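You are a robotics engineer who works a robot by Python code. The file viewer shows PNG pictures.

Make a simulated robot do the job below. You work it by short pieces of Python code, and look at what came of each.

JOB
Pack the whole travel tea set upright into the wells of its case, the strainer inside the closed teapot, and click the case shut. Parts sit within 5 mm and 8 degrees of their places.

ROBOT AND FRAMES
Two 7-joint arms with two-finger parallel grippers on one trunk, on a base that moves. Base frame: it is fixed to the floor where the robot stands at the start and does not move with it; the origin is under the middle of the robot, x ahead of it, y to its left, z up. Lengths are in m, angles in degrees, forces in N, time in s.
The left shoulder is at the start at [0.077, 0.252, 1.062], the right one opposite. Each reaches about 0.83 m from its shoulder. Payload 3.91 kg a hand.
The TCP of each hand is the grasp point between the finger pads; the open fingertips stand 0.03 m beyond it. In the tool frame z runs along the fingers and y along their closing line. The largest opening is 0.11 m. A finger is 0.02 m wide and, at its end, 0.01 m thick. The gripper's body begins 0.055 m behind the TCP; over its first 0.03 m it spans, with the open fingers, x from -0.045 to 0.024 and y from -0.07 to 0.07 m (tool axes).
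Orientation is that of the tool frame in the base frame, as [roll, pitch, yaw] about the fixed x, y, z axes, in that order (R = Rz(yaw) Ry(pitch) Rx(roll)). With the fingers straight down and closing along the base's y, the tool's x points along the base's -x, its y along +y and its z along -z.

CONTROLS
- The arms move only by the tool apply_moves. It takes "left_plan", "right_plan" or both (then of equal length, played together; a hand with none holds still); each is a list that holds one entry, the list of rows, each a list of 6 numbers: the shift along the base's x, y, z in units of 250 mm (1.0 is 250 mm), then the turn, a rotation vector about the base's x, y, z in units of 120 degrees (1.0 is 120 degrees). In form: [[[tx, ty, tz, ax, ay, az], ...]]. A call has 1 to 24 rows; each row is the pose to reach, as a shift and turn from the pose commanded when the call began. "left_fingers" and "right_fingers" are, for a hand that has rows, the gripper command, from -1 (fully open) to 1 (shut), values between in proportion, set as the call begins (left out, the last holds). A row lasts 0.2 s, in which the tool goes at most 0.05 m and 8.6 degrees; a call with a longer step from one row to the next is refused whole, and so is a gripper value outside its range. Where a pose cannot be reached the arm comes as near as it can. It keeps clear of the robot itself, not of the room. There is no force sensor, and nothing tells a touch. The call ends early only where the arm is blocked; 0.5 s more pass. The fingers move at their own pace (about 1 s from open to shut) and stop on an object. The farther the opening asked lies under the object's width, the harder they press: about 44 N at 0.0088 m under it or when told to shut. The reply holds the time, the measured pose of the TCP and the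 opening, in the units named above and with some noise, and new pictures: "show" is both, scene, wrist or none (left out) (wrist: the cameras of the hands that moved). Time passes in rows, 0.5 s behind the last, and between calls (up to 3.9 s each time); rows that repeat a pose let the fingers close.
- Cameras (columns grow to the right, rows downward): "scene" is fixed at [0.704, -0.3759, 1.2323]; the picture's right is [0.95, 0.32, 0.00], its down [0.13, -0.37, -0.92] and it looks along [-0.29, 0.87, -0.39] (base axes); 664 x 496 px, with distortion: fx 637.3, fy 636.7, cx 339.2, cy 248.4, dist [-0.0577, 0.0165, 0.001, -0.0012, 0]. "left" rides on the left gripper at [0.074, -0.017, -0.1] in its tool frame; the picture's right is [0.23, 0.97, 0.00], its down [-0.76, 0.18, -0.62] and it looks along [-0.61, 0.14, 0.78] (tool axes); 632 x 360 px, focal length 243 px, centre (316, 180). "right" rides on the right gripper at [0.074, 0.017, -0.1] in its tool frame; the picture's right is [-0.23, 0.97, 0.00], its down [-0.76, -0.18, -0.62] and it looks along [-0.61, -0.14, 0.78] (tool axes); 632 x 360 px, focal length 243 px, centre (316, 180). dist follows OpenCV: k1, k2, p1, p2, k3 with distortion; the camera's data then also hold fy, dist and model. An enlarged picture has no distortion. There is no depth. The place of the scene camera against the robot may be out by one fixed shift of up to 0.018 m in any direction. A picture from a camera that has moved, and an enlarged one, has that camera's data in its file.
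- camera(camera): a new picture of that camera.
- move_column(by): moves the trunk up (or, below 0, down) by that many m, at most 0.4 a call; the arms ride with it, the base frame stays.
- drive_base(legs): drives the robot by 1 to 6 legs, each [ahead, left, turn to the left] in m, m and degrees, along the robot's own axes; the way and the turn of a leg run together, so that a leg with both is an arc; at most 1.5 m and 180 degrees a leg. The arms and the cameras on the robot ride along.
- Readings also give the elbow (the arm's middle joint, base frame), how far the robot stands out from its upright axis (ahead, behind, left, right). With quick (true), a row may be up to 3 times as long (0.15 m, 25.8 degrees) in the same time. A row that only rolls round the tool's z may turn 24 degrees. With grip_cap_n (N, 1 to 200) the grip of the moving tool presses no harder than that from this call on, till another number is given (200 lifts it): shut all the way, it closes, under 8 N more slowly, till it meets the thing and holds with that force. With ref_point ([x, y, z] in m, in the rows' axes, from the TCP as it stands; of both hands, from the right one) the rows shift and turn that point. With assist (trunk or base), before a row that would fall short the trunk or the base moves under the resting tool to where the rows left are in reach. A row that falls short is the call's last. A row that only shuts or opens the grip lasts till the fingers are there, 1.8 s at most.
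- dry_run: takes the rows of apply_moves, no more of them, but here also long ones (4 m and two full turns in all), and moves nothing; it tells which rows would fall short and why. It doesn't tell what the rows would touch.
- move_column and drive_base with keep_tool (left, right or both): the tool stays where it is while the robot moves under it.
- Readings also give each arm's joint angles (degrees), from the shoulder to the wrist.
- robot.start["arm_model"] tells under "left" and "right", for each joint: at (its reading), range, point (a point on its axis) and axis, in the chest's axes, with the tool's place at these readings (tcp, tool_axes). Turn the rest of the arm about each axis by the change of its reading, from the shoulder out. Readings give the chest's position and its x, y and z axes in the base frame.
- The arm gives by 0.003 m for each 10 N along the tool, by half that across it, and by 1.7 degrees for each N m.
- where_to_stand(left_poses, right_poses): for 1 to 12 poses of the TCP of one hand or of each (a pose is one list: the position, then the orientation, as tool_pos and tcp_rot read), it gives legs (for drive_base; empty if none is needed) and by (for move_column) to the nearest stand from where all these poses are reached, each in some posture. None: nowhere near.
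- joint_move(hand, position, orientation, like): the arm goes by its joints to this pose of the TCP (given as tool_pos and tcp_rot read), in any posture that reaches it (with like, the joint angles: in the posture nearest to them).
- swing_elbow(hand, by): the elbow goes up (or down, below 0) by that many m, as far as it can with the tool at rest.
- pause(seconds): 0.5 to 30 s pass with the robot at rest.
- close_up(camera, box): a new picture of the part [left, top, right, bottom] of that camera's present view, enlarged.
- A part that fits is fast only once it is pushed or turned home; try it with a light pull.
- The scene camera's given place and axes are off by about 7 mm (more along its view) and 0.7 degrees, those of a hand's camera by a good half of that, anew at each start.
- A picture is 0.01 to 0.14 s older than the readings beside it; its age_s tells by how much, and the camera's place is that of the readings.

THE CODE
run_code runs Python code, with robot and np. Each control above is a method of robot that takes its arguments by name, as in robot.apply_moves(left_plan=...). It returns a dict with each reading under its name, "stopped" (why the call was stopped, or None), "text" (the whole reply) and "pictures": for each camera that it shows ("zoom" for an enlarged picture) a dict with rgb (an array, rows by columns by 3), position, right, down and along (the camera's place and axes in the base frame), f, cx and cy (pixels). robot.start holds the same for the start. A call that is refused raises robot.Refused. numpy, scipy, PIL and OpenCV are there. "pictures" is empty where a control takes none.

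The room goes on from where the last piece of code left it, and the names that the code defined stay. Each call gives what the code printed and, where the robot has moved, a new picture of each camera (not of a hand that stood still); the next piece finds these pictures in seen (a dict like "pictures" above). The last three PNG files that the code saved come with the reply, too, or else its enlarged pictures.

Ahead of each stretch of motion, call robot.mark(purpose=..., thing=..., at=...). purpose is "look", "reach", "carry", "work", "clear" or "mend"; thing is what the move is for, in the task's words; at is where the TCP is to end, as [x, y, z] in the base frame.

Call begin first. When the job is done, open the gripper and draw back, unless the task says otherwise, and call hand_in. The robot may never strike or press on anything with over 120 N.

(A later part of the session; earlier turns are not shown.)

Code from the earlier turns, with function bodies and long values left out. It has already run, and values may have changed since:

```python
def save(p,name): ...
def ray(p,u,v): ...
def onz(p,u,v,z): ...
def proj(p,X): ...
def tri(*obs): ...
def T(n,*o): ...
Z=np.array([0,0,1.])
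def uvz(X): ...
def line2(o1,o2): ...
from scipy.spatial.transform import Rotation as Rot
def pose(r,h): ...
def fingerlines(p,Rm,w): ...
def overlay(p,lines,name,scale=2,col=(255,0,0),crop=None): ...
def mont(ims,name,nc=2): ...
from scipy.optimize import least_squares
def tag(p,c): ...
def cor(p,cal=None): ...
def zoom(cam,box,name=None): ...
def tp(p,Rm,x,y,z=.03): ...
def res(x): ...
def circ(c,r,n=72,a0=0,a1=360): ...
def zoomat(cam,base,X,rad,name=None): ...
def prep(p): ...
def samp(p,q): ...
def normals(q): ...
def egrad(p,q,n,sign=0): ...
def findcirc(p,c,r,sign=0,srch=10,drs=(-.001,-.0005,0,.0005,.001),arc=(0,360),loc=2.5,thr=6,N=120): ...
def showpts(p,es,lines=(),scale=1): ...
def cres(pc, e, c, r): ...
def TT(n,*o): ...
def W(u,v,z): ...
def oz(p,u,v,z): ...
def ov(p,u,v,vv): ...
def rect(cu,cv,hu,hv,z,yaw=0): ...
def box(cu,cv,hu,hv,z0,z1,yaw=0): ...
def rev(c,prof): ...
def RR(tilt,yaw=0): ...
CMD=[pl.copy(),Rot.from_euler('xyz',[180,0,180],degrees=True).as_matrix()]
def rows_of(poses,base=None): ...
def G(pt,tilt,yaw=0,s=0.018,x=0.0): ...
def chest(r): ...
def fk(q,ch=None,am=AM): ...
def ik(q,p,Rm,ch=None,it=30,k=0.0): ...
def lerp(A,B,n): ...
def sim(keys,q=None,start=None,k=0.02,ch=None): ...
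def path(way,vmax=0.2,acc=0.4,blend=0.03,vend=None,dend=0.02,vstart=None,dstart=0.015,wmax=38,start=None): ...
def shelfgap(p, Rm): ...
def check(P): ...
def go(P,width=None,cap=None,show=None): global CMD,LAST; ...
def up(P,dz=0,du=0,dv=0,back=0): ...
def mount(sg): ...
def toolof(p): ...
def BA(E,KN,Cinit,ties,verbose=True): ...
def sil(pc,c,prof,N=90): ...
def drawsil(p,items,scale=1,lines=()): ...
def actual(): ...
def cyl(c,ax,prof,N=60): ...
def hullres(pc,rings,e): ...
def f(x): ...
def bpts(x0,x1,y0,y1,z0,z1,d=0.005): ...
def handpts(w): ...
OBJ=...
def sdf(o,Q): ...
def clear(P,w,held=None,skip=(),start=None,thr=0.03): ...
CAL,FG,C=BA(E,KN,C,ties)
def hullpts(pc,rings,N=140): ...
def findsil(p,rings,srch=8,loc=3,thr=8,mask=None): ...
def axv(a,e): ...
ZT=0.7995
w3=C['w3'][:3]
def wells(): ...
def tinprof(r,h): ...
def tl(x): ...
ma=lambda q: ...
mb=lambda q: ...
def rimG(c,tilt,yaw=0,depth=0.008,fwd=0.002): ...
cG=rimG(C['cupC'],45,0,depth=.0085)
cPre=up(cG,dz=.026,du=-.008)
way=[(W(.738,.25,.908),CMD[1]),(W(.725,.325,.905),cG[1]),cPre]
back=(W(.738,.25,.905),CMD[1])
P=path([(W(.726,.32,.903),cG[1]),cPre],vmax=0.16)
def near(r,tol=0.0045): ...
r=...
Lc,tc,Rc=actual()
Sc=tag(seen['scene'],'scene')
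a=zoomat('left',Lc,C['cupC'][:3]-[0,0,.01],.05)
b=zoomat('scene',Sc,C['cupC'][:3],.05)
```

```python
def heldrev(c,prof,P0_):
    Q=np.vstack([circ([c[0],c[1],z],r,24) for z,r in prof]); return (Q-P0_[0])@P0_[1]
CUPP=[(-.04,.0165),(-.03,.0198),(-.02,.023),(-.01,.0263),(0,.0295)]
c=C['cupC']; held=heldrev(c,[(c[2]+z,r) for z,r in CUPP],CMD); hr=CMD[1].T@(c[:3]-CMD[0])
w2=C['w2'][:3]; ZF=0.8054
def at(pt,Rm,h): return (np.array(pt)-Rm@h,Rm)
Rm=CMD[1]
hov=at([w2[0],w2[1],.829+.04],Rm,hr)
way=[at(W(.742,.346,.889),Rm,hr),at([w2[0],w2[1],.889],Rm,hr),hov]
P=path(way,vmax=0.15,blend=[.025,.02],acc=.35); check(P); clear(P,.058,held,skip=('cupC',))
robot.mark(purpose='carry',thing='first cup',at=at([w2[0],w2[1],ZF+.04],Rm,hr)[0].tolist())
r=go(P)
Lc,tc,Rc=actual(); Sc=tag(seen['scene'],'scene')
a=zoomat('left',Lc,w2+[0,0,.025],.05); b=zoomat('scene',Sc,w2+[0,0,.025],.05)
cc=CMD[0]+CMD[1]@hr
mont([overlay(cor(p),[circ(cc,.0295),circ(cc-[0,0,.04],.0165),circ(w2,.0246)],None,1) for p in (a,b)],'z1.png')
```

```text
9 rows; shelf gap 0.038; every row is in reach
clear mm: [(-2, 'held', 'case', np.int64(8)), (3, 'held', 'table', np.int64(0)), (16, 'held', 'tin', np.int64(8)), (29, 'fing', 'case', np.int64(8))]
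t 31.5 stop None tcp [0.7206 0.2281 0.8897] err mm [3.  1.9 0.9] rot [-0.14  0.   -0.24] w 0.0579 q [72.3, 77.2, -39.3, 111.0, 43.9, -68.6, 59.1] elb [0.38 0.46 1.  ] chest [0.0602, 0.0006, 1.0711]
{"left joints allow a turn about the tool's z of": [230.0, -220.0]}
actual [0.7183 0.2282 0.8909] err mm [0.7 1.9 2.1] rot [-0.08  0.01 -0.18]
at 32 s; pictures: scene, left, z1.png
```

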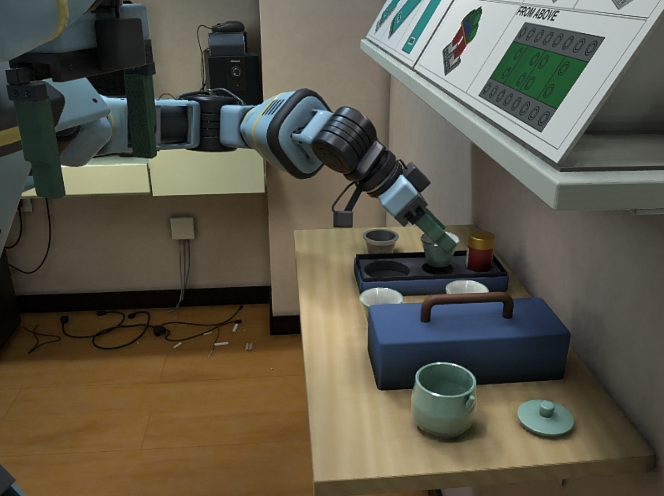

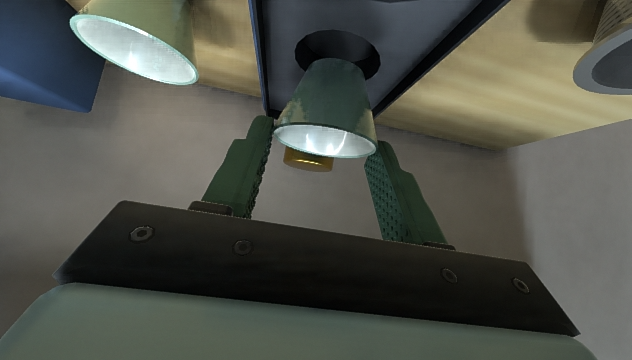

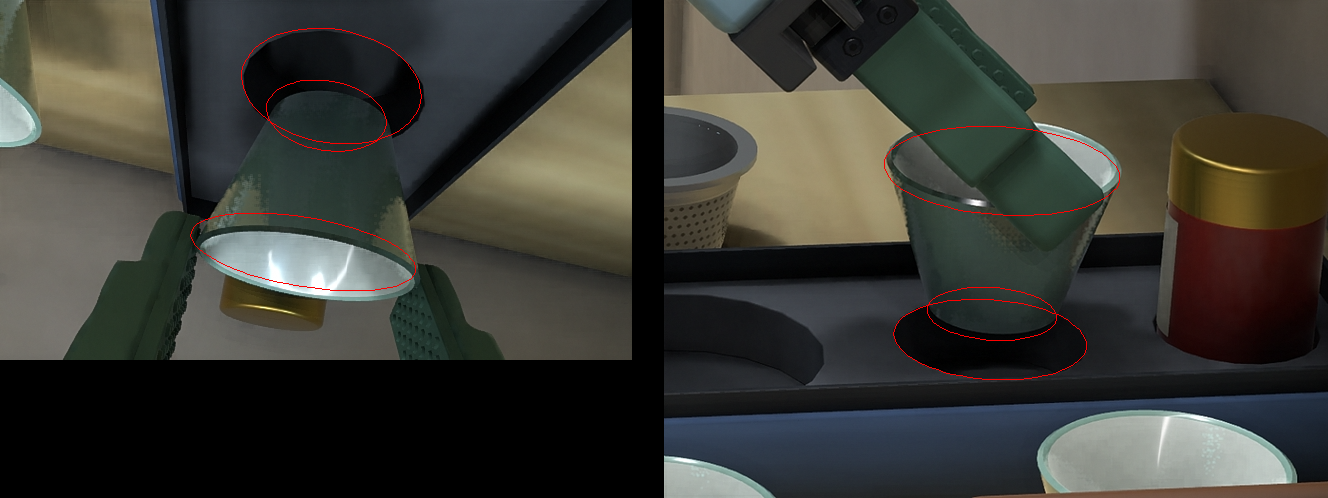

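```python
def shifted(p,d): q=dict(p); q['position']=np.array(p['position'])+d; return q
def fitheld(a,b,c0,prof,refs,ma=None,mb=None,rim=None,srch=12,name='z1.png',thr=5):
    # c0: top centre guess; refs: fixed circles (centre, r, sign) seen by the hand camera, to take out that picture's pose noise
    xx=np.r_[c0,0,0,0,0,0]
    rings=lambda x:cyl(x[:3],np.r_[x[3],x[4],1.],prof)
    er=[(c,r,findcirc(a,c,r,sign=sg,srch=6,drs=(0,),thr=4)) for c,r,sg in refs]
    for it in range(3):
        a2=shifted(a,xx[5:]); 
        ea=findsil(a2,rings(xx),srch=srch if it==0 else 2,mask=ma,thr=thr); eb=findsil(b,rings(xx),srch=srch if it==0 else 2,mask=mb,thr=thr)
        def f(x):
            pa=cor(shifted(a,x[5:])); r=[hullres(pa,rings(x),ea)/2,hullres(cor(b),rings(x),eb)/2,x[5:]/.0008,x[3:5]/.03]
            r+=[cres(pa,e,c,rr)/2 for c,rr,e in er]; return np.concatenate(r)
        s=least_squares(f,xx,x_scale=[.01]*3+[.2]*2+[.01]*3,loss='cauchy',f_scale=0.6); xx=s.x
    axv_=np.r_[xx[3:5],1]; print('top',uvz(xx[:3]),'bottom',uvz(xx[:3]+prof[0][0]*axv_),'lean deg',np.round(np.degrees(uvz(axv_)[:2]),1),'shot mm',np.round(uvz(xx[5:])*1000,1),'med',round(float(np.median(np.abs(s.fun)))*2,2))
    rg=rings(xx); mont([showpts(shifted(a,xx[5:]),[ea]+[e for _,_,e in er],[rg[0],rg[-1]]),showpts(b,[eb],[rg[0],rg[-1]])],name)
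    return xx[:3],axv_
CUP2=[(-.04,.0165),(0,.0295)]
ct,cax=fitheld(a,b,cc+[0,0,.002],CUP2,[(w2,.0246,1)])
```

```text
top [0.7302 0.227  0.8705] bottom [0.7305 0.2271 0.8305] lean deg [-0.4 -0.3] shot mm [ 1.1 -0.7 -1.4] med 0.44
at 32 s; pictures: z1.png
```

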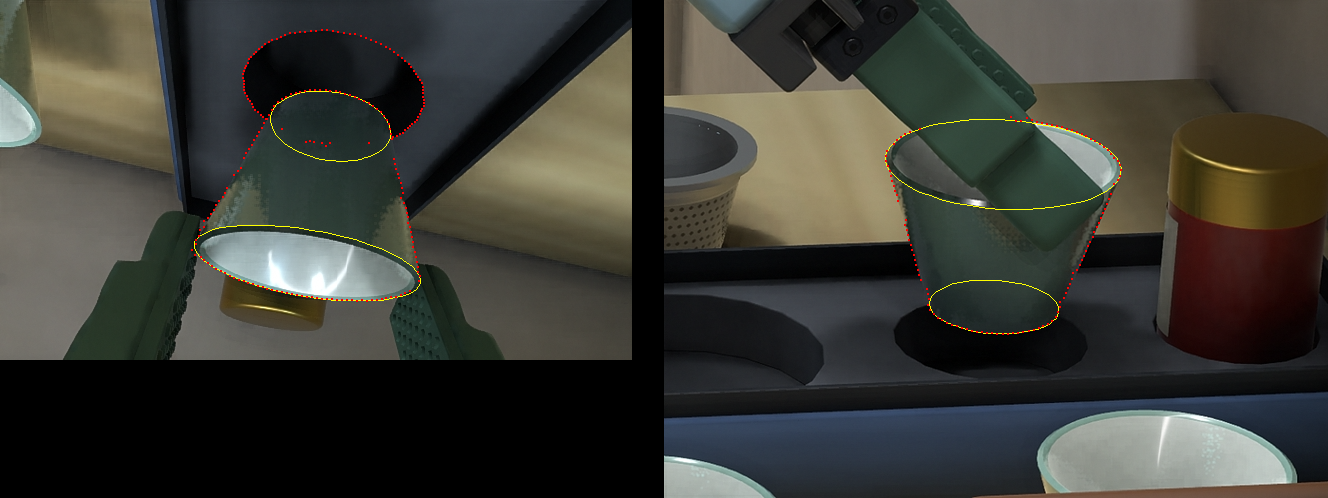

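```python
bt=ct-.04*cax; d=uvz(np.r_[w2[:2],ZF+.0003]-bt)
tgt=up(CMD,du=d[0],dv=d[1],dz=d[2])
robot.mark(purpose='carry',thing='first cup',at=tgt[0].tolist())
r=go(path([tgt],vmax=0.035))
if near(r):
    back=up(CMD,dz=.028,du=-.022)
    robot.mark(purpose='clear',thing='first cup',at=back[0].tolist())
    r=go([tuple(CMD)]*2+path([back],vmax=0.12),width=0.078)
    OBJ['cupC']=('cyl',.7297,.2263,.0295,ZT,.8454)
    cG=rimG(C['cupA'],45,-30,depth=.0075,fwd=.001); cPre=up(cG,dz=.026,back=.006)
    P=path([(W(.635,.15,.90),RR(45,-22)),cPre],vmax=0.17); check(P); clear(P+[cG],.078)
Lc,tc,Rc=actual(); Sc=tag(robot.camera(camera='scene')['pictures']['scene'],'scene')
b=zoomat('scene',Sc,w2+[0,0,.02],.05); a=zoomat('left',Lc,w2+[0,0,.015],.05)
mont([overlay(cor(p),[circ(np.r_[w2[:2],.8454],.0295),circ(w2,.0246)],None,1) for p in (a,b)],'z1.png')
```

```text
t 32.6 stop None tcp [0.7172 0.2258 0.8652] err mm [0.4 0.4 1.2] rot [-0.14  0.1  -0.04] w 0.0579 q [69.4, 76.8, -40.4, 110.8, 41.0, -66.0, 61.5] elb [0.38 0.46 1.  ] chest [0.0603, 0.0007, 1.0711]
{"left joints allow a turn about the tool's z of": [240.0, -220.0]}
t 34.2 stop None tcp [0.6945 0.2246 0.8942] err mm [-0.3 -0.8  2.2] rot [-0.28  0.2  -0.18] w 0.0778 q [69.9, 80.5, -38.4, 116.6, 44.1, -69.2, 63.2] elb [0.37 0.47 1.02] chest [0.0602, 0.0006, 1.0711]
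{"left joints allow a turn about the tool's z of": [240.0, -220.0]}
7 rows; shelf gap 0.075; every row is in reach
clear mm: [(7, 'fing', 'lid', np.int64(7)), (9, 'fing', 'cupA', np.int64(7)), (21, 'fing', 'cupC', np.int64(1)), (26, 'fing', 'case', np.int64(7))]
actual [0.6952 0.2247 0.8934] err mm [ 0.4 -0.7  1.4] rot [-0.22  0.01 -0.25]
at 34 s; pictures: scene, left, z1.png
```

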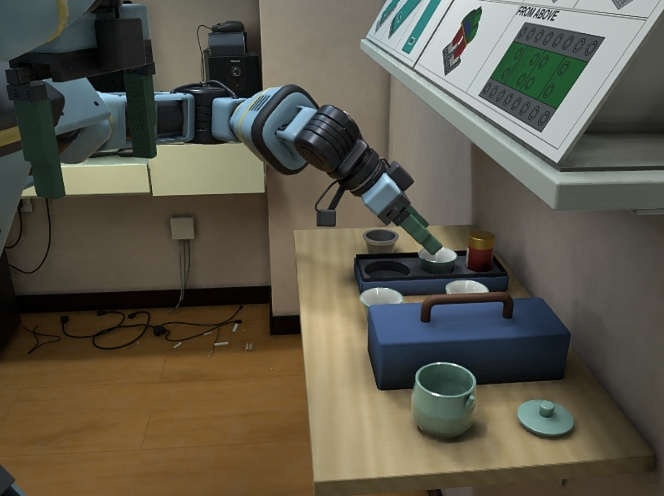

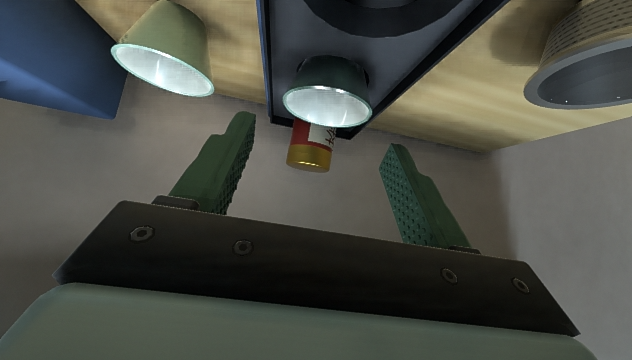

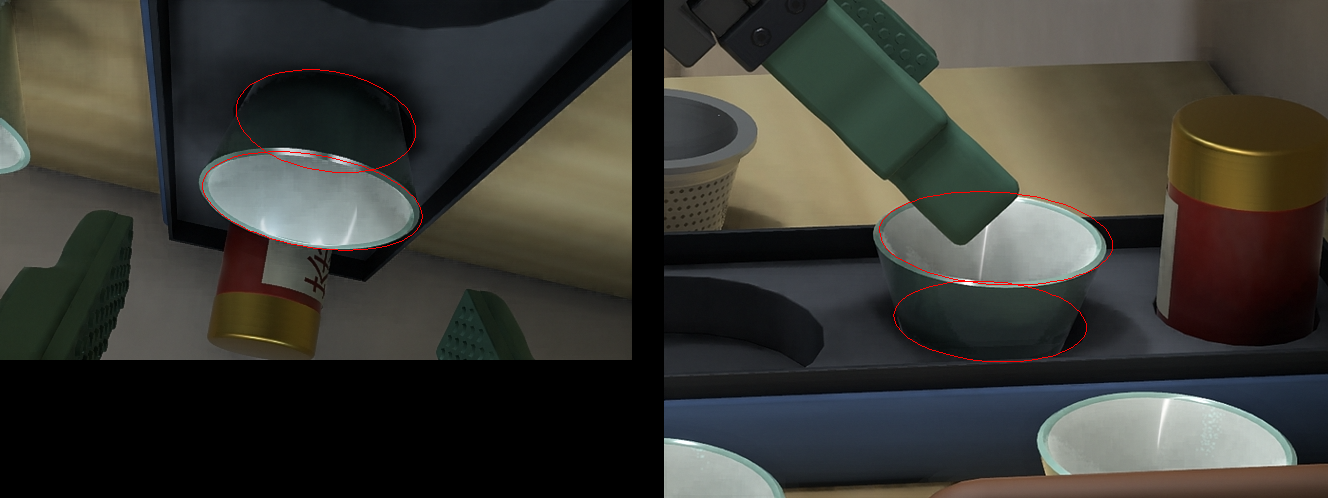

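```python
def fitrim(a,b,c0,r,refs=(),sign=-1,name=None,srch=10):
    ea=findcirc(a,c0,r,sign=sign,srch=srch,drs=(0,)); eb=findcirc(b,c0,r,sign=sign,srch=srch,drs=(0,))
    er=[(c,rr,findcirc(a,c,rr,sign=sg,srch=6,drs=(0,),thr=4)) for c,rr,sg in refs]
    def f(x):
        pa=cor(shifted(a,x[3:])); return np.concatenate([cres(pa,ea,x[:3],r)/2,cres(cor(b),eb,x[:3],r)/2,x[3:]/.0008]+[cres(pa,e,c,rr)/2 for c,rr,e in er])
    s=least_squares(f,np.r_[c0,0,0,0],x_scale=.01,loss='cauchy',f_scale=.6); print('rim',uvz(s.x[:3]),'shot',np.round(uvz(s.x[3:])*1000,1),'med',round(float(np.median(np.abs(s.fun)))*2,2))
    if name: mont([showpts(shifted(a,s.x[3:]),[ea],[circ(s.x[:3],r)]),showpts(b,[eb],[circ(s.x[:3],r)])],name)
    return s.x[:3]
stack=fitrim(a,b,np.r_[w2[:2],.8454],.0295)
cG=rimG(C['cupA'],45,-42,depth=.0075,fwd=.001); cPre=up(cG,dz=.026,back=.006)
P=path([(W(.635,.155,.90),RR(45,-30)),cPre],vmax=0.17); check(P); clear(P+[cG],.078)
robot.mark(purpose='reach',thing='second cup',at=cG[0].tolist())
r=go(P)
Lc,tc,Rc=actual(); Sc=tag(seen['scene'],'scene')
a=zoomat('left',Lc,C['cupA'][:3],.07); b=zoomat('scene',Sc,C['cupA'][:3]+[0,0,.01],.06)
mont([overlay(cor(p),[circ(C['cupA'][:3],.0295)]+fingerlines(*CMD,.08),None,1) for p in (a,b)],'z1.png')
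```

```text
rim [0.7278 0.2251 0.8453] shot [-0.4 -0.1 -0.3] med 0.36
8 rows; shelf gap 0.075; every row is in reach
clear mm: [(9, 'fing', 'cupA', np.int64(8)), (10, 'fing', 'lid', np.int64(8)), (21, 'fing', 'cupC', np.int64(1)), (29, 'fing', 'case', np.int64(8))]
t 36.2 stop None tcp [0.6079 0.1146 0.8905] err mm [-1.5 -1.7  0.3] rot [-0.12 -0.03 -0.17] w 0.0778 q [66.5, 83.8, -38.5, 127.9, 61.1, -49.5, 32.4] elb [0.36 0.48 1.03] chest [0.0602, 0.0006, 1.0711]
{"left joints allow a turn about the tool's z of": [200.0, -140.0]}
actual [0.6085 0.1167 0.8901] err mm [-0.8  0.4 -0.2] rot [-0.1   0.03 -0.16]
at 36 s; pictures: scene, left, z1.png
```

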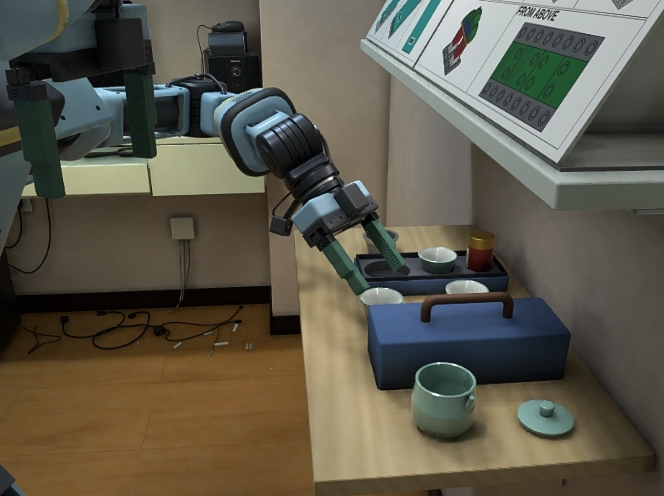

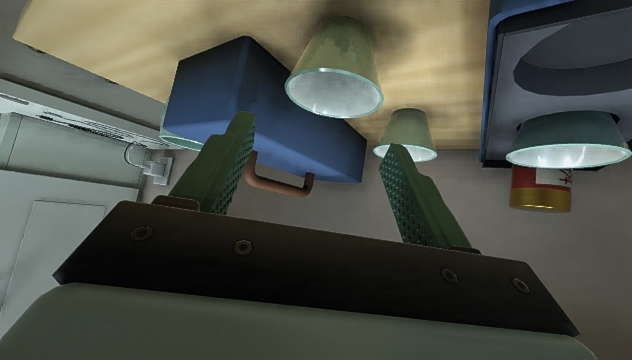

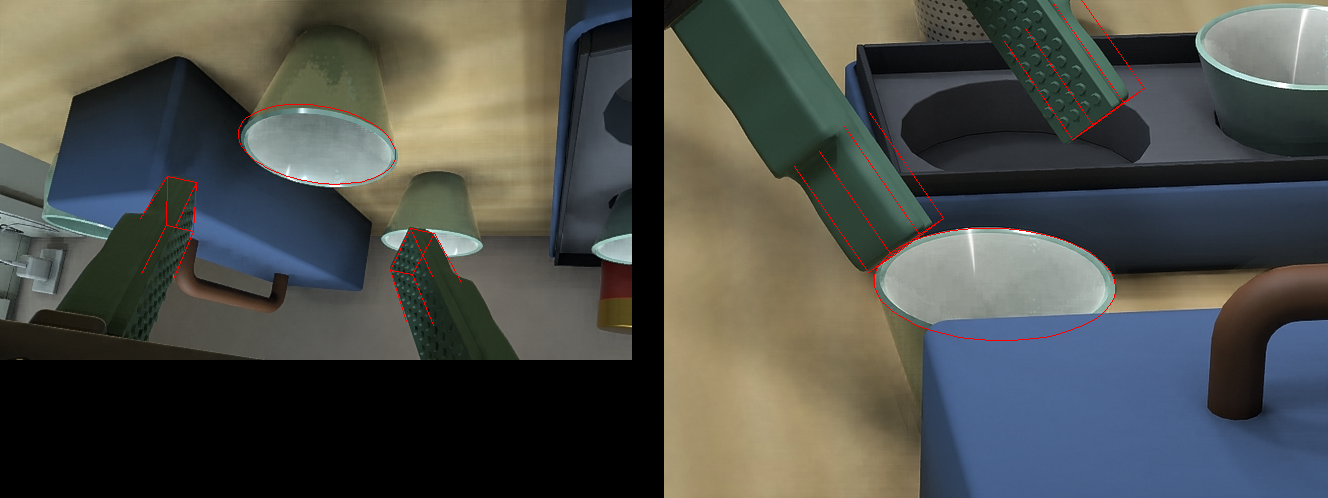

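```python
robot.mark(purpose='reach',thing='second cup',at=cG[0].tolist())
r=go(path([up(cG,du=.0008,dv=.0003)],vmax=0.05))
if near(r): r=go([tuple(CMD)],width=0,cap=10)
Lc,tc,Rc=actual(); Sc=tag(seen['scene'],'scene')
a=zoomat('left',Lc,C['cupA'][:3]-[0,0,.01],.05); b=zoomat('scene',Sc,C['cupA'][:3],.05)
mont([overlay(cor(p),[circ(C['cupA'][:3],.0295)]+fingerlines(*CMD,.06),None,1) for p in (a,b)],'z1.png')
```

```text
t 37.3 stop None tcp [0.6126 0.1147 0.8605] err mm [-0.7  0.9  0.5] rot [-0.05  0.05 -0.07] w 0.0778 q [63.8, 81.8, -40.2, 126.0, 56.7, -47.0, 33.1] elb [0.36 0.47 1.02] chest [0.0603, 0.0006, 1.0711]
{"left joints allow a turn about the tool's z of": [200.0, -220.0]}
t 39.1 stop None tcp [0.6126 0.1147 0.8606] err mm [-0.7  0.9  0.6] rot [-0.05  0.05 -0.07] w 0.0584 q [63.8, 81.8, -40.2, 126.0, 56.7, -47.0, 33.1] elb [0.36 0.47 1.02] chest [0.0602, 0.0006, 1.0711]
{"left joints allow a turn about the tool's z of": [200.0, -220.0]}
actual [0.6129 0.1142 0.8613] err mm [-0.4  0.4  1.3] rot [-0.1   0.1  -0.11]
at 39 s; pictures: scene, left, z1.png
```

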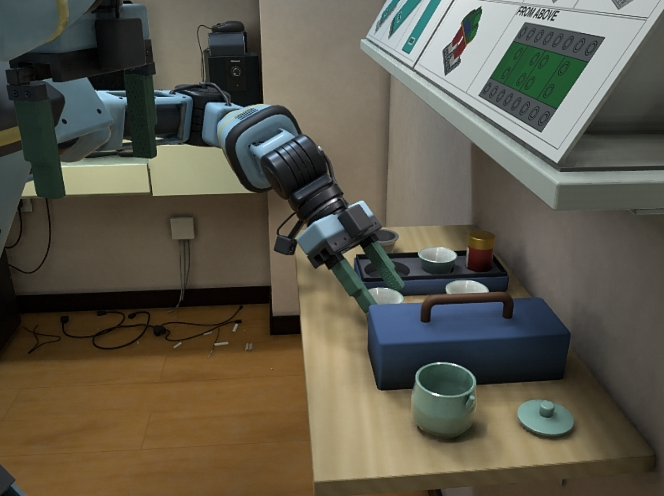

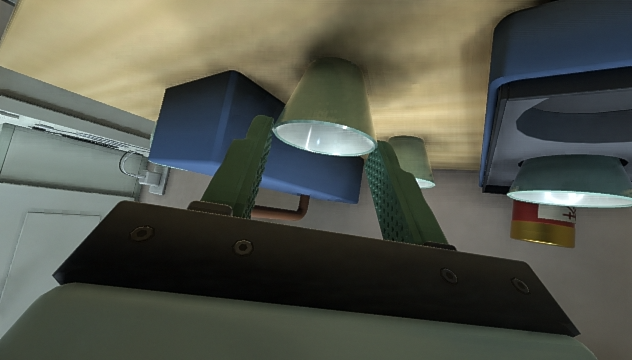

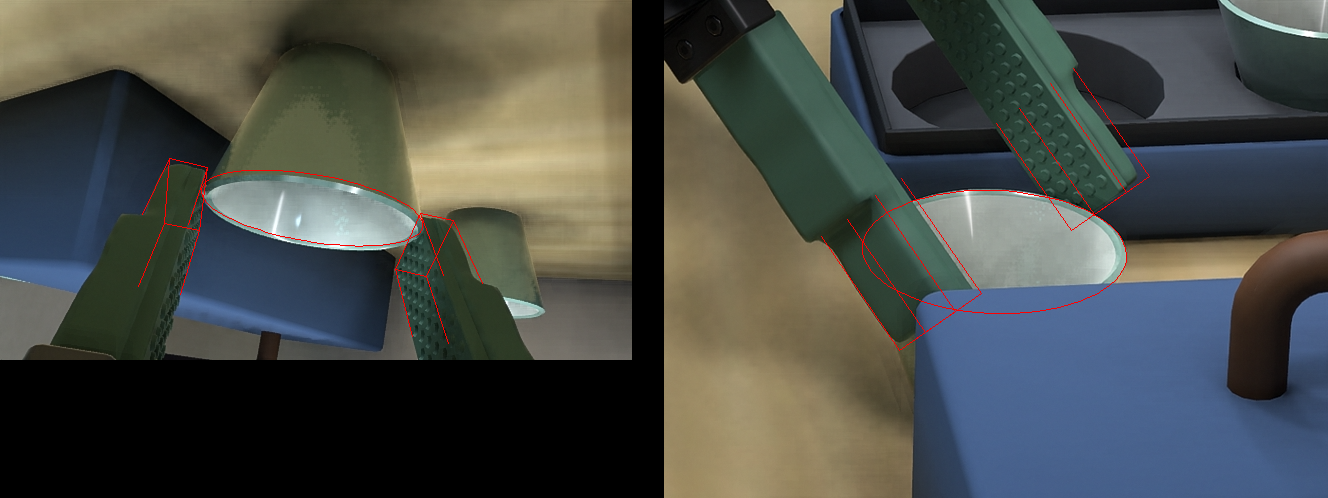

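```python
c=C['cupA']; held=heldrev(c,[(c[2]+z,r) for z,r in CUPP],CMD); hr=CMD[1].T@(c[:3]-CMD[0]); hr[1]=0
Rm=RR(45,-10); su=uvz(stack); OBJ['cupC']=('cyl',su[0],su[1],.0295,ZT,.8454)
hov=at([stack[0],stack[1],.846+.04],Rm,hr)
way=[at(W(.630,.115,.899),CMD[1],hr),at([stack[0],stack[1],.899],Rm,hr),hov]
P=path(way,vmax=0.16,blend=[.035,.012],acc=.35); check(P); clear(P,.058,held,skip=('cupA',))
robot.mark(purpose='carry',thing='second cup',at=at([stack[0],stack[1],.8525],Rm,hr)[0].tolist())
r=go(P)
Lc,tc,Rc=actual(); Sc=tag(seen['scene'],'scene')
a=zoomat('left',Lc,stack+[0,0,.015],.05); b=zoomat('scene',Sc,stack+[0,0,.015],.05)
cc=CMD[0]+CMD[1]@hr
ct,cax=fitheld(a,b,cc+[0,0,.001],CUP2,[(stack,.0295,-1)]); print(uvz(stack))
```

```text
10 rows; shelf gap 0.042; every row is in reach
clear mm: [(1, 'held', 'cupC', np.int64(9)), (2, 'held', 'table', np.int64(0)), (15, 'held', 'case', np.int64(9)), (19, 'fing', 'lid', np.int64(0)), (20, 'held', 'tin', np.int64(9)), (28, 'held', 'lid', np.int64(0))]
t 41.6 stop None tcp [0.7163 0.2271 0.9076] err mm [ 1.  -0.1  0.8] rot [-0.09 -0.09  0.13] w 0.0584 q [70.9, 81.3, -37.0, 110.9, 52.5, -61.1, 48.0] elb [0.36 0.47 1.03] chest [0.06, 0.0, 1.0717]
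{"left joints allow a turn about the tool's z of": [220.0, -240.0]}
actual [0.7153 0.2267 0.9078] err mm [ 0.  -0.5  1.1] rot [ 0.02 -0.01  0.07]
top [0.7287 0.224  0.8869] bottom [0.729  0.2241 0.8469] lean deg [-0.4 -0.2] shot mm [ 0.9 -0.1 -0. ] med 0.44
[0.7278 0.2251 0.8453]
at 42 s; pictures: scene, left, z1.png
```

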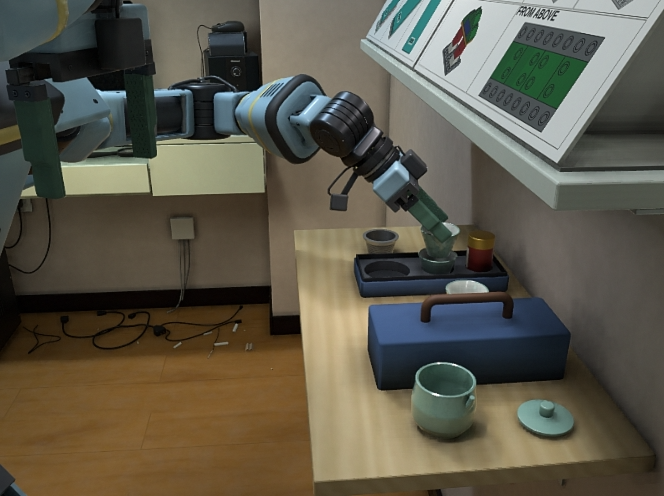

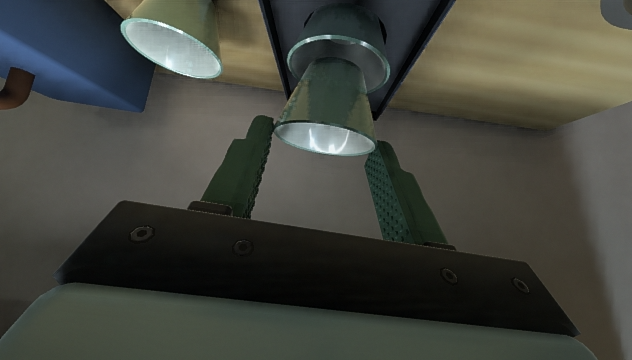

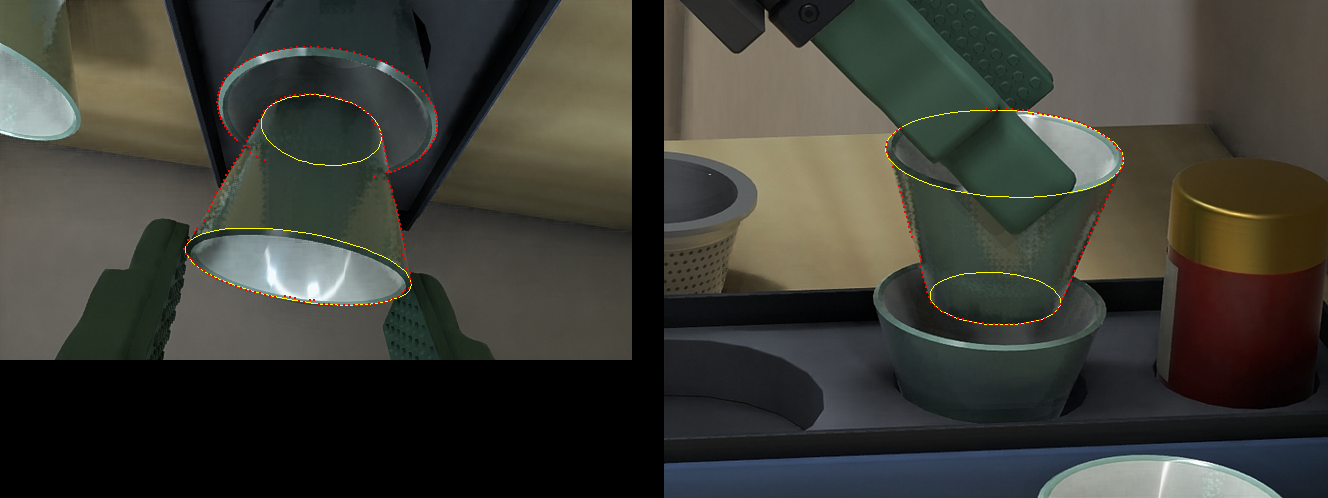

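```python
tgt=up(CMD,du=-.0005,dv=.0013,dz=0.8538-0.8869)
robot.mark(purpose='carry',thing='second cup',at=tgt[0].tolist())
r=go(path([tgt],vmax=0.045,vend=0.02,dend=0.006))
if near(r):
    back=up(CMD,dz=.028,du=-.015)
    robot.mark(purpose='clear',thing='second cup',at=back[0].tolist())
    r=go([tuple(CMD)]*2+path([back],vmax=0.12),width=0.078)
Lc,tc,Rc=actual(); Sc=tag(robot.camera(camera='scene')['pictures']['scene'],'scene')
b=zoomat('scene',Sc,w2+[0,0,.02],.05); a=zoomat('left',Lc,w2+[0,0,.02],.05)
stack2=fitrim(a,b,stack+[0,0,.0075],.0295,name='z1.png',srch=6)
```

```text
t 42.8 stop None tcp [0.7163 0.2264 0.8779] err mm [ 1.5 -2.2  4.2] rot [-0.14 -0.38  0.13] w 0.0584 q [67.1, 81.4, -38.4, 110.6, 48.7, -56.6, 50.9] elb [0.37 0.47 1.02] chest [0.0595, -0.0003, 1.0718]
{"left joints allow a turn about the tool's z of": [220.0, -240.0]}
actual [0.7151 0.2289 0.8779] err mm [0.3 0.3 4.3] rot [-0.05 -0.38  0.14]
rim [0.7268 0.2266 0.8513] shot [-1.1  0.4 -2.3] med 1.1
at 43 s; pictures: scene, left, z1.png
```

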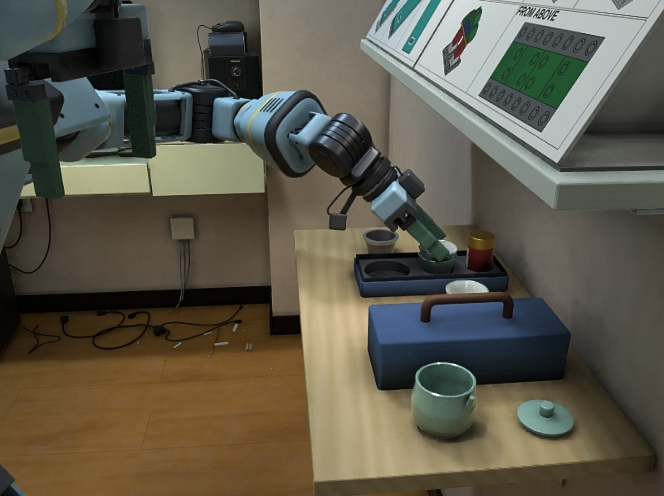

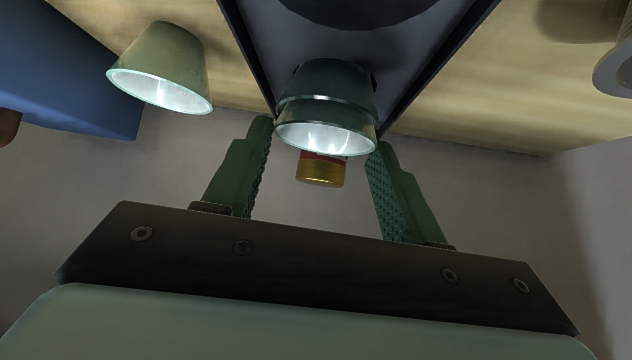

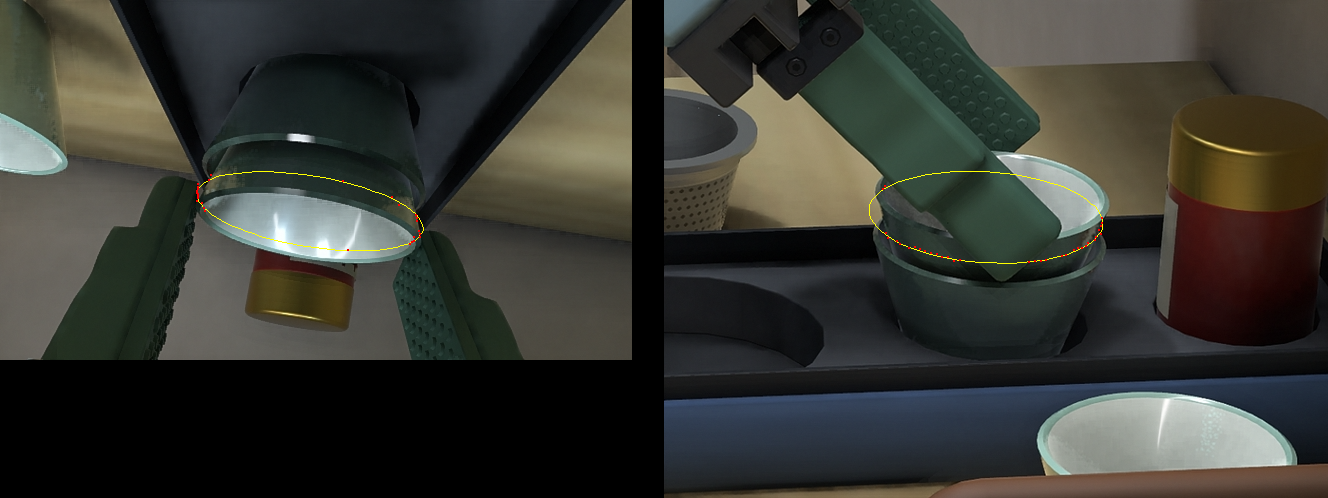

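```python
ease=up(CMD,dz=.0028); back=up(ease,dz=.028,du=-.015)
robot.mark(purpose='clear',thing='second cup',at=back[0].tolist())
r=go([ease]*2+path([back],vmax=0.12,start=ease),width=0.078)
Lc,tc,Rc=actual(); Sc=tag(seen['scene'],'scene')
b=zoomat('scene',Sc,w2+[0,0,.02],.05); a=zoomat('left',Lc,w2+[0,0,.02],.05)
stack2=fitrim(a,b,stack+[0,0,.012],.0295,name='z1.png',srch=6)
```

```text
t 44.2 stop None tcp [0.7019 0.2296 0.9061] err mm [2.1 1.  1.6] rot [-0.09 -0.09 -0.07] w 0.0782 q [68.3, 84.4, -36.6, 114.2, 52.4, -59.5, 51.1] elb [0.36 0.48 1.03] chest [0.06, 0.0, 1.0717]
{"left joints allow a turn about the tool's z of": [220.0, -120.0]}
actual [0.701 0.23  0.906] err mm [1.3 1.4 1.5] rot [-0.08  0.11  0.02]
rim [0.7279 0.2257 0.8572] shot [ 0.4 -0.3 -0.8] med 0.37
at 44 s; pictures: scene, left, z1.png
```

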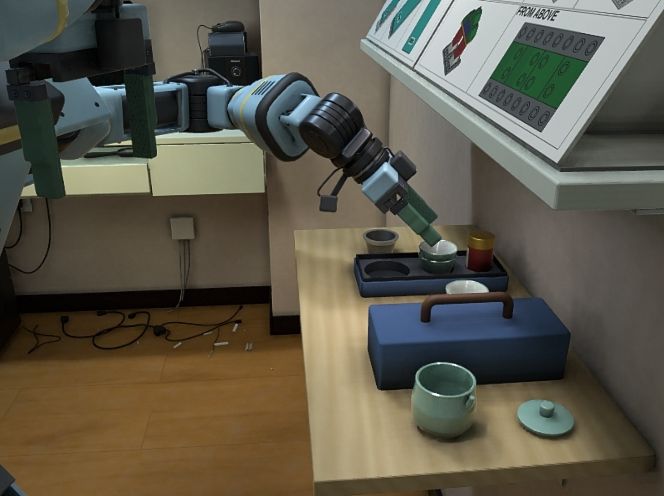

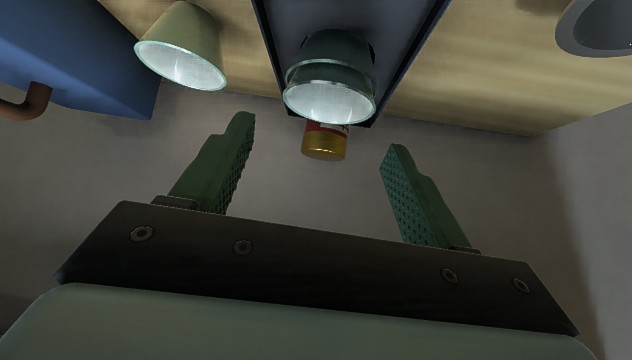

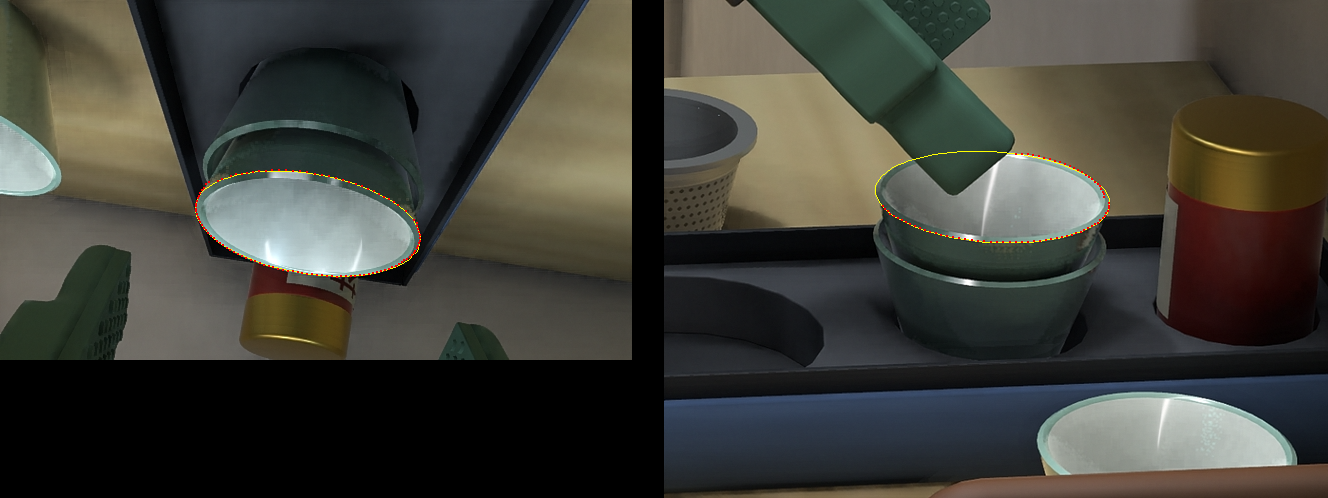

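```python
OBJ.pop('cupA'); su=uvz(stack2); OBJ['cupC']=('cyl',su[0],su[1],.0295,ZT,.8572)
cG=rimG(C['cupB'],45,-10,depth=.0085,fwd=.001); cPre=up(cG,dz=.026,back=.006)
P=path([(W(.718,.135,.908),cG[1]),cPre],vmax=0.16,blend=.02); check(P); clear(P+[cG],.078)
robot.mark(purpose='reach',thing='third cup',at=cG[0].tolist())
r=go(P)
Lc,tc,Rc=actual(); Sc=tag(seen['scene'],'scene')
a=zoomat('left',Lc,C['cupB'][:3],.07); b=zoomat('scene',Sc,C['cupB'][:3]+[0,0,.01],.06)
mont([overlay(cor(p),[circ(C['cupB'][:3],.0295)]+fingerlines(*CMD,.08),None,1) for p in (a,b)],'z1.png')
```

```text
6 rows; shelf gap 0.045; every row is in reach
clear mm: [(9, 'fing', 'cupB', np.int64(6)), (15, 'fing', 'case', np.int64(6)), (16, 'fing', 'lid', np.int64(6)), (19, 'fing', 'cupC', np.int64(6)), (23, 'body', 'lid', np.int64(6))]
t 45.8 stop None tcp [0.7291 0.1199 0.8896] err mm [ 2.6 -0.6  0.4] rot [-0.05  0.11  0.03] w 0.0782 q [80.1, 60.7, -42.0, 107.5, 39.5, -75.3, 51.1] elb [0.43 0.39 0.96] chest [0.0617, -0.0008, 1.0717]
{"left joints allow a turn about the tool's z of": [240.0, -200.0]}
actual [0.7301 0.1196 0.8902] err mm [ 3.6 -0.9  1. ] rot [-0.07  0.1   0.02]
at 46 s; pictures: scene, left, z1.png
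```

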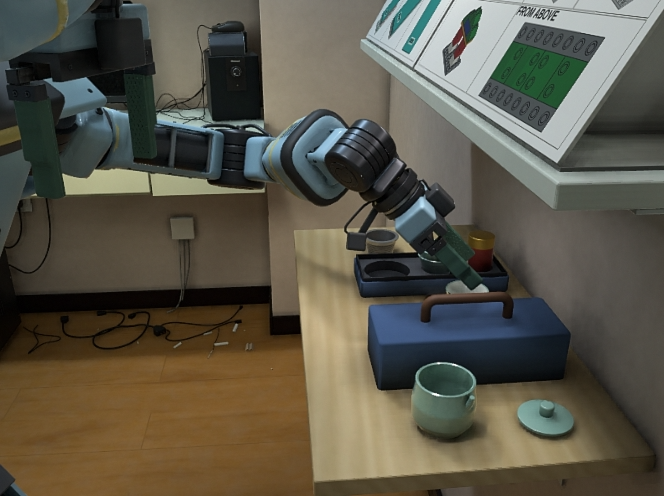

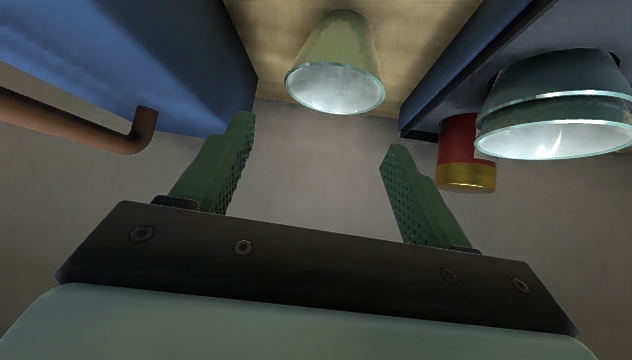

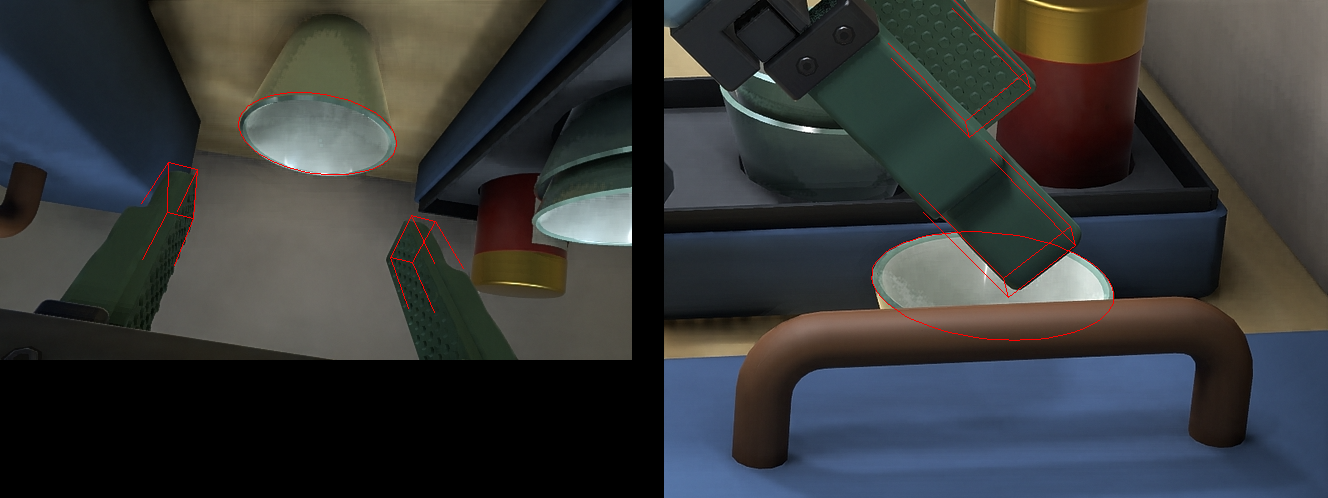

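```python
robot.mark(purpose='reach',thing='third cup',at=cG[0].tolist())
r=go(path([up(cG,du=-.0018,dv=.0005)],vmax=0.05))
if near(r,.005): r=go([tuple(CMD)],width=0,cap=10)
Lc,tc,Rc=actual(); Sc=tag(seen['scene'],'scene')
a=zoomat('left',Lc,C['cupB'][:3]-[0,0,.01],.05); b=zoomat('scene',Sc,C['cupB'][:3],.05)
mont([overlay(cor(p),[circ(C['cupB'][:3],.0295)]+fingerlines(*cG,.06),None,1) for p in (a,b)],'z1.png')
```

```text
t 46.9 stop None tcp [0.7314 0.1189 0.8597] err mm [ 2.5 -1.3  0.7] rot [-0.05  0.11  0.03] w 0.0782 q [76.7, 60.3, -42.7, 106.4, 36.7, -71.8, 52.4] elb [0.42 0.39 0.95] chest [0.0618, -0.0008, 1.0717]
{"left joints allow a turn about the tool's z of": [240.0, -200.0]}
t 48.7 stop None tcp [0.7314 0.1194 0.8598] err mm [ 2.5 -0.9  0.8] rot [-0.05  0.11  0.13] w 0.0578 q [76.7, 60.3, -42.6, 106.4, 36.7, -71.8, 52.4] elb [0.42 0.39 0.95] chest [0.0617, -0.0008, 1.0717]
{"left joints allow a turn about the tool's z of": [240.0, -200.0]}
actual [0.7306 0.1195 0.8619] err mm [ 1.7 -0.8  3. ] rot [-0.04  0.04  0.06]
at 49 s; pictures: scene, left, z1.png
```

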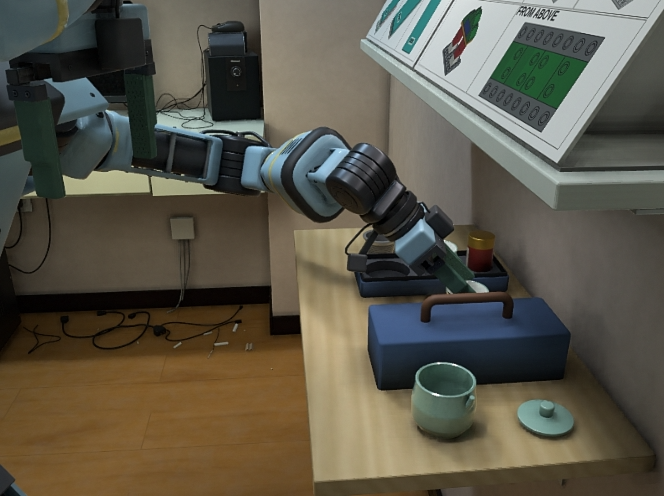

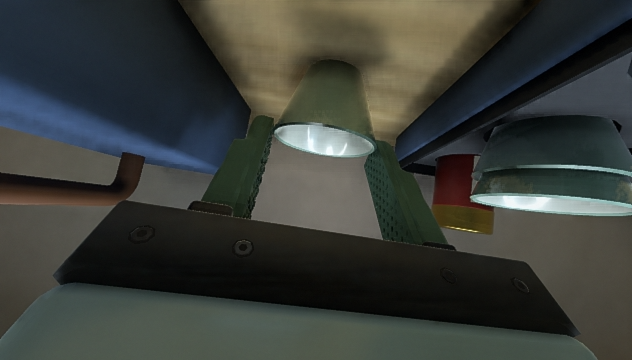

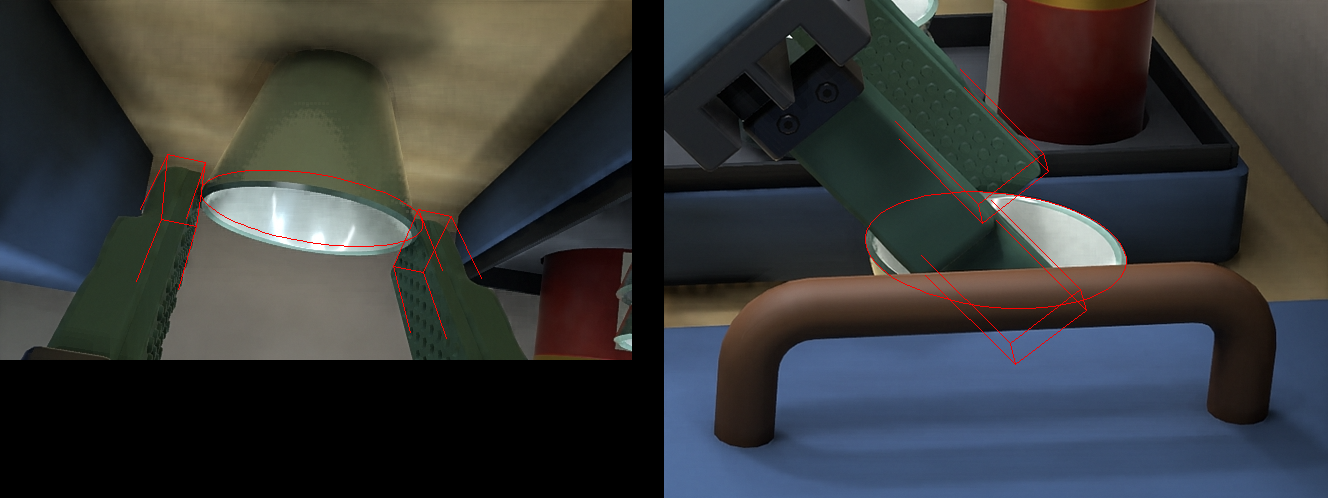

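```python
c=C['cupB']; held=heldrev(c,[(c[2]+z,r) for z,r in CUPP],cG); hr=cG[1].T@(c[:3]-cG[0]); hr[1]=0
Rm=CMD[1]
hov=at([stack2[0],stack2[1],.858+.04],Rm,hr)
way=[at(W(.736,.122,.909),Rm,hr),at([stack2[0],stack2[1],.909],Rm,hr),hov]
P=path(way,vmax=0.15,blend=[.03,.01],acc=.35); check(P); clear(P,.058,held,skip=('cupB',))
robot.mark(purpose='carry',thing='third cup',at=at([stack2[0],stack2[1],.869],Rm,hr)[0].tolist())
r=go(P)
Lc,tc,Rc=actual(); Sc=tag(seen['scene'],'scene')
a=zoomat('left',Lc,stack2+[0,0,.015],.05); b=zoomat('scene',Sc,stack2+[0,0,.015],.05)
cc=CMD[0]+CMD[1]@hr
ct,cax=fitheld(a,b,cc+[0,0,.001],CUP2,[(stack2,.0295,-1)]); print(uvz(stack2))
```

```text
9 rows; shelf gap 0.028; every row is in reach
clear mm: [(1, 'held', 'cupC', np.int64(8)), (3, 'held', 'table', np.int64(0)), (24, 'fing', 'case', np.int64(0)), (24, 'held', 'tin', np.int64(8)), (25, 'body', 'lid', np.int64(0)), (26, 'fing', 'lid', np.int64(0)), (27, 'held', 'case', np.int64(8)), (28, 'fing', 'cupC', np.int64(0))]
t 51.0 stop None tcp [0.7149 0.2291 0.9183] err mm [-0.1  1.2  0.5] rot [-0.12  0.12  0.06] w 0.0578 q [71.0, 81.6, -35.5, 111.1, 54.0, -62.2, 47.0] elb [0.37 0.47 1.03] chest [0.0608, 0.0005, 1.0718]
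{"left joints allow a turn about the tool's z of": [220.0, -240.0]}
actual [0.7154 0.2291 0.919 ] err mm [0.4 1.2 1.2] rot [-0.05  0.11  0.  ]
top [0.7287 0.226  0.8981] bottom [0.7289 0.2263 0.8581] lean deg [-0.2 -0.4] shot mm [-0.1 -0.3 -0.7] med 0.35
[0.7279 0.2257 0.8572]
at 51 s; pictures: scene, left, z1.png
```

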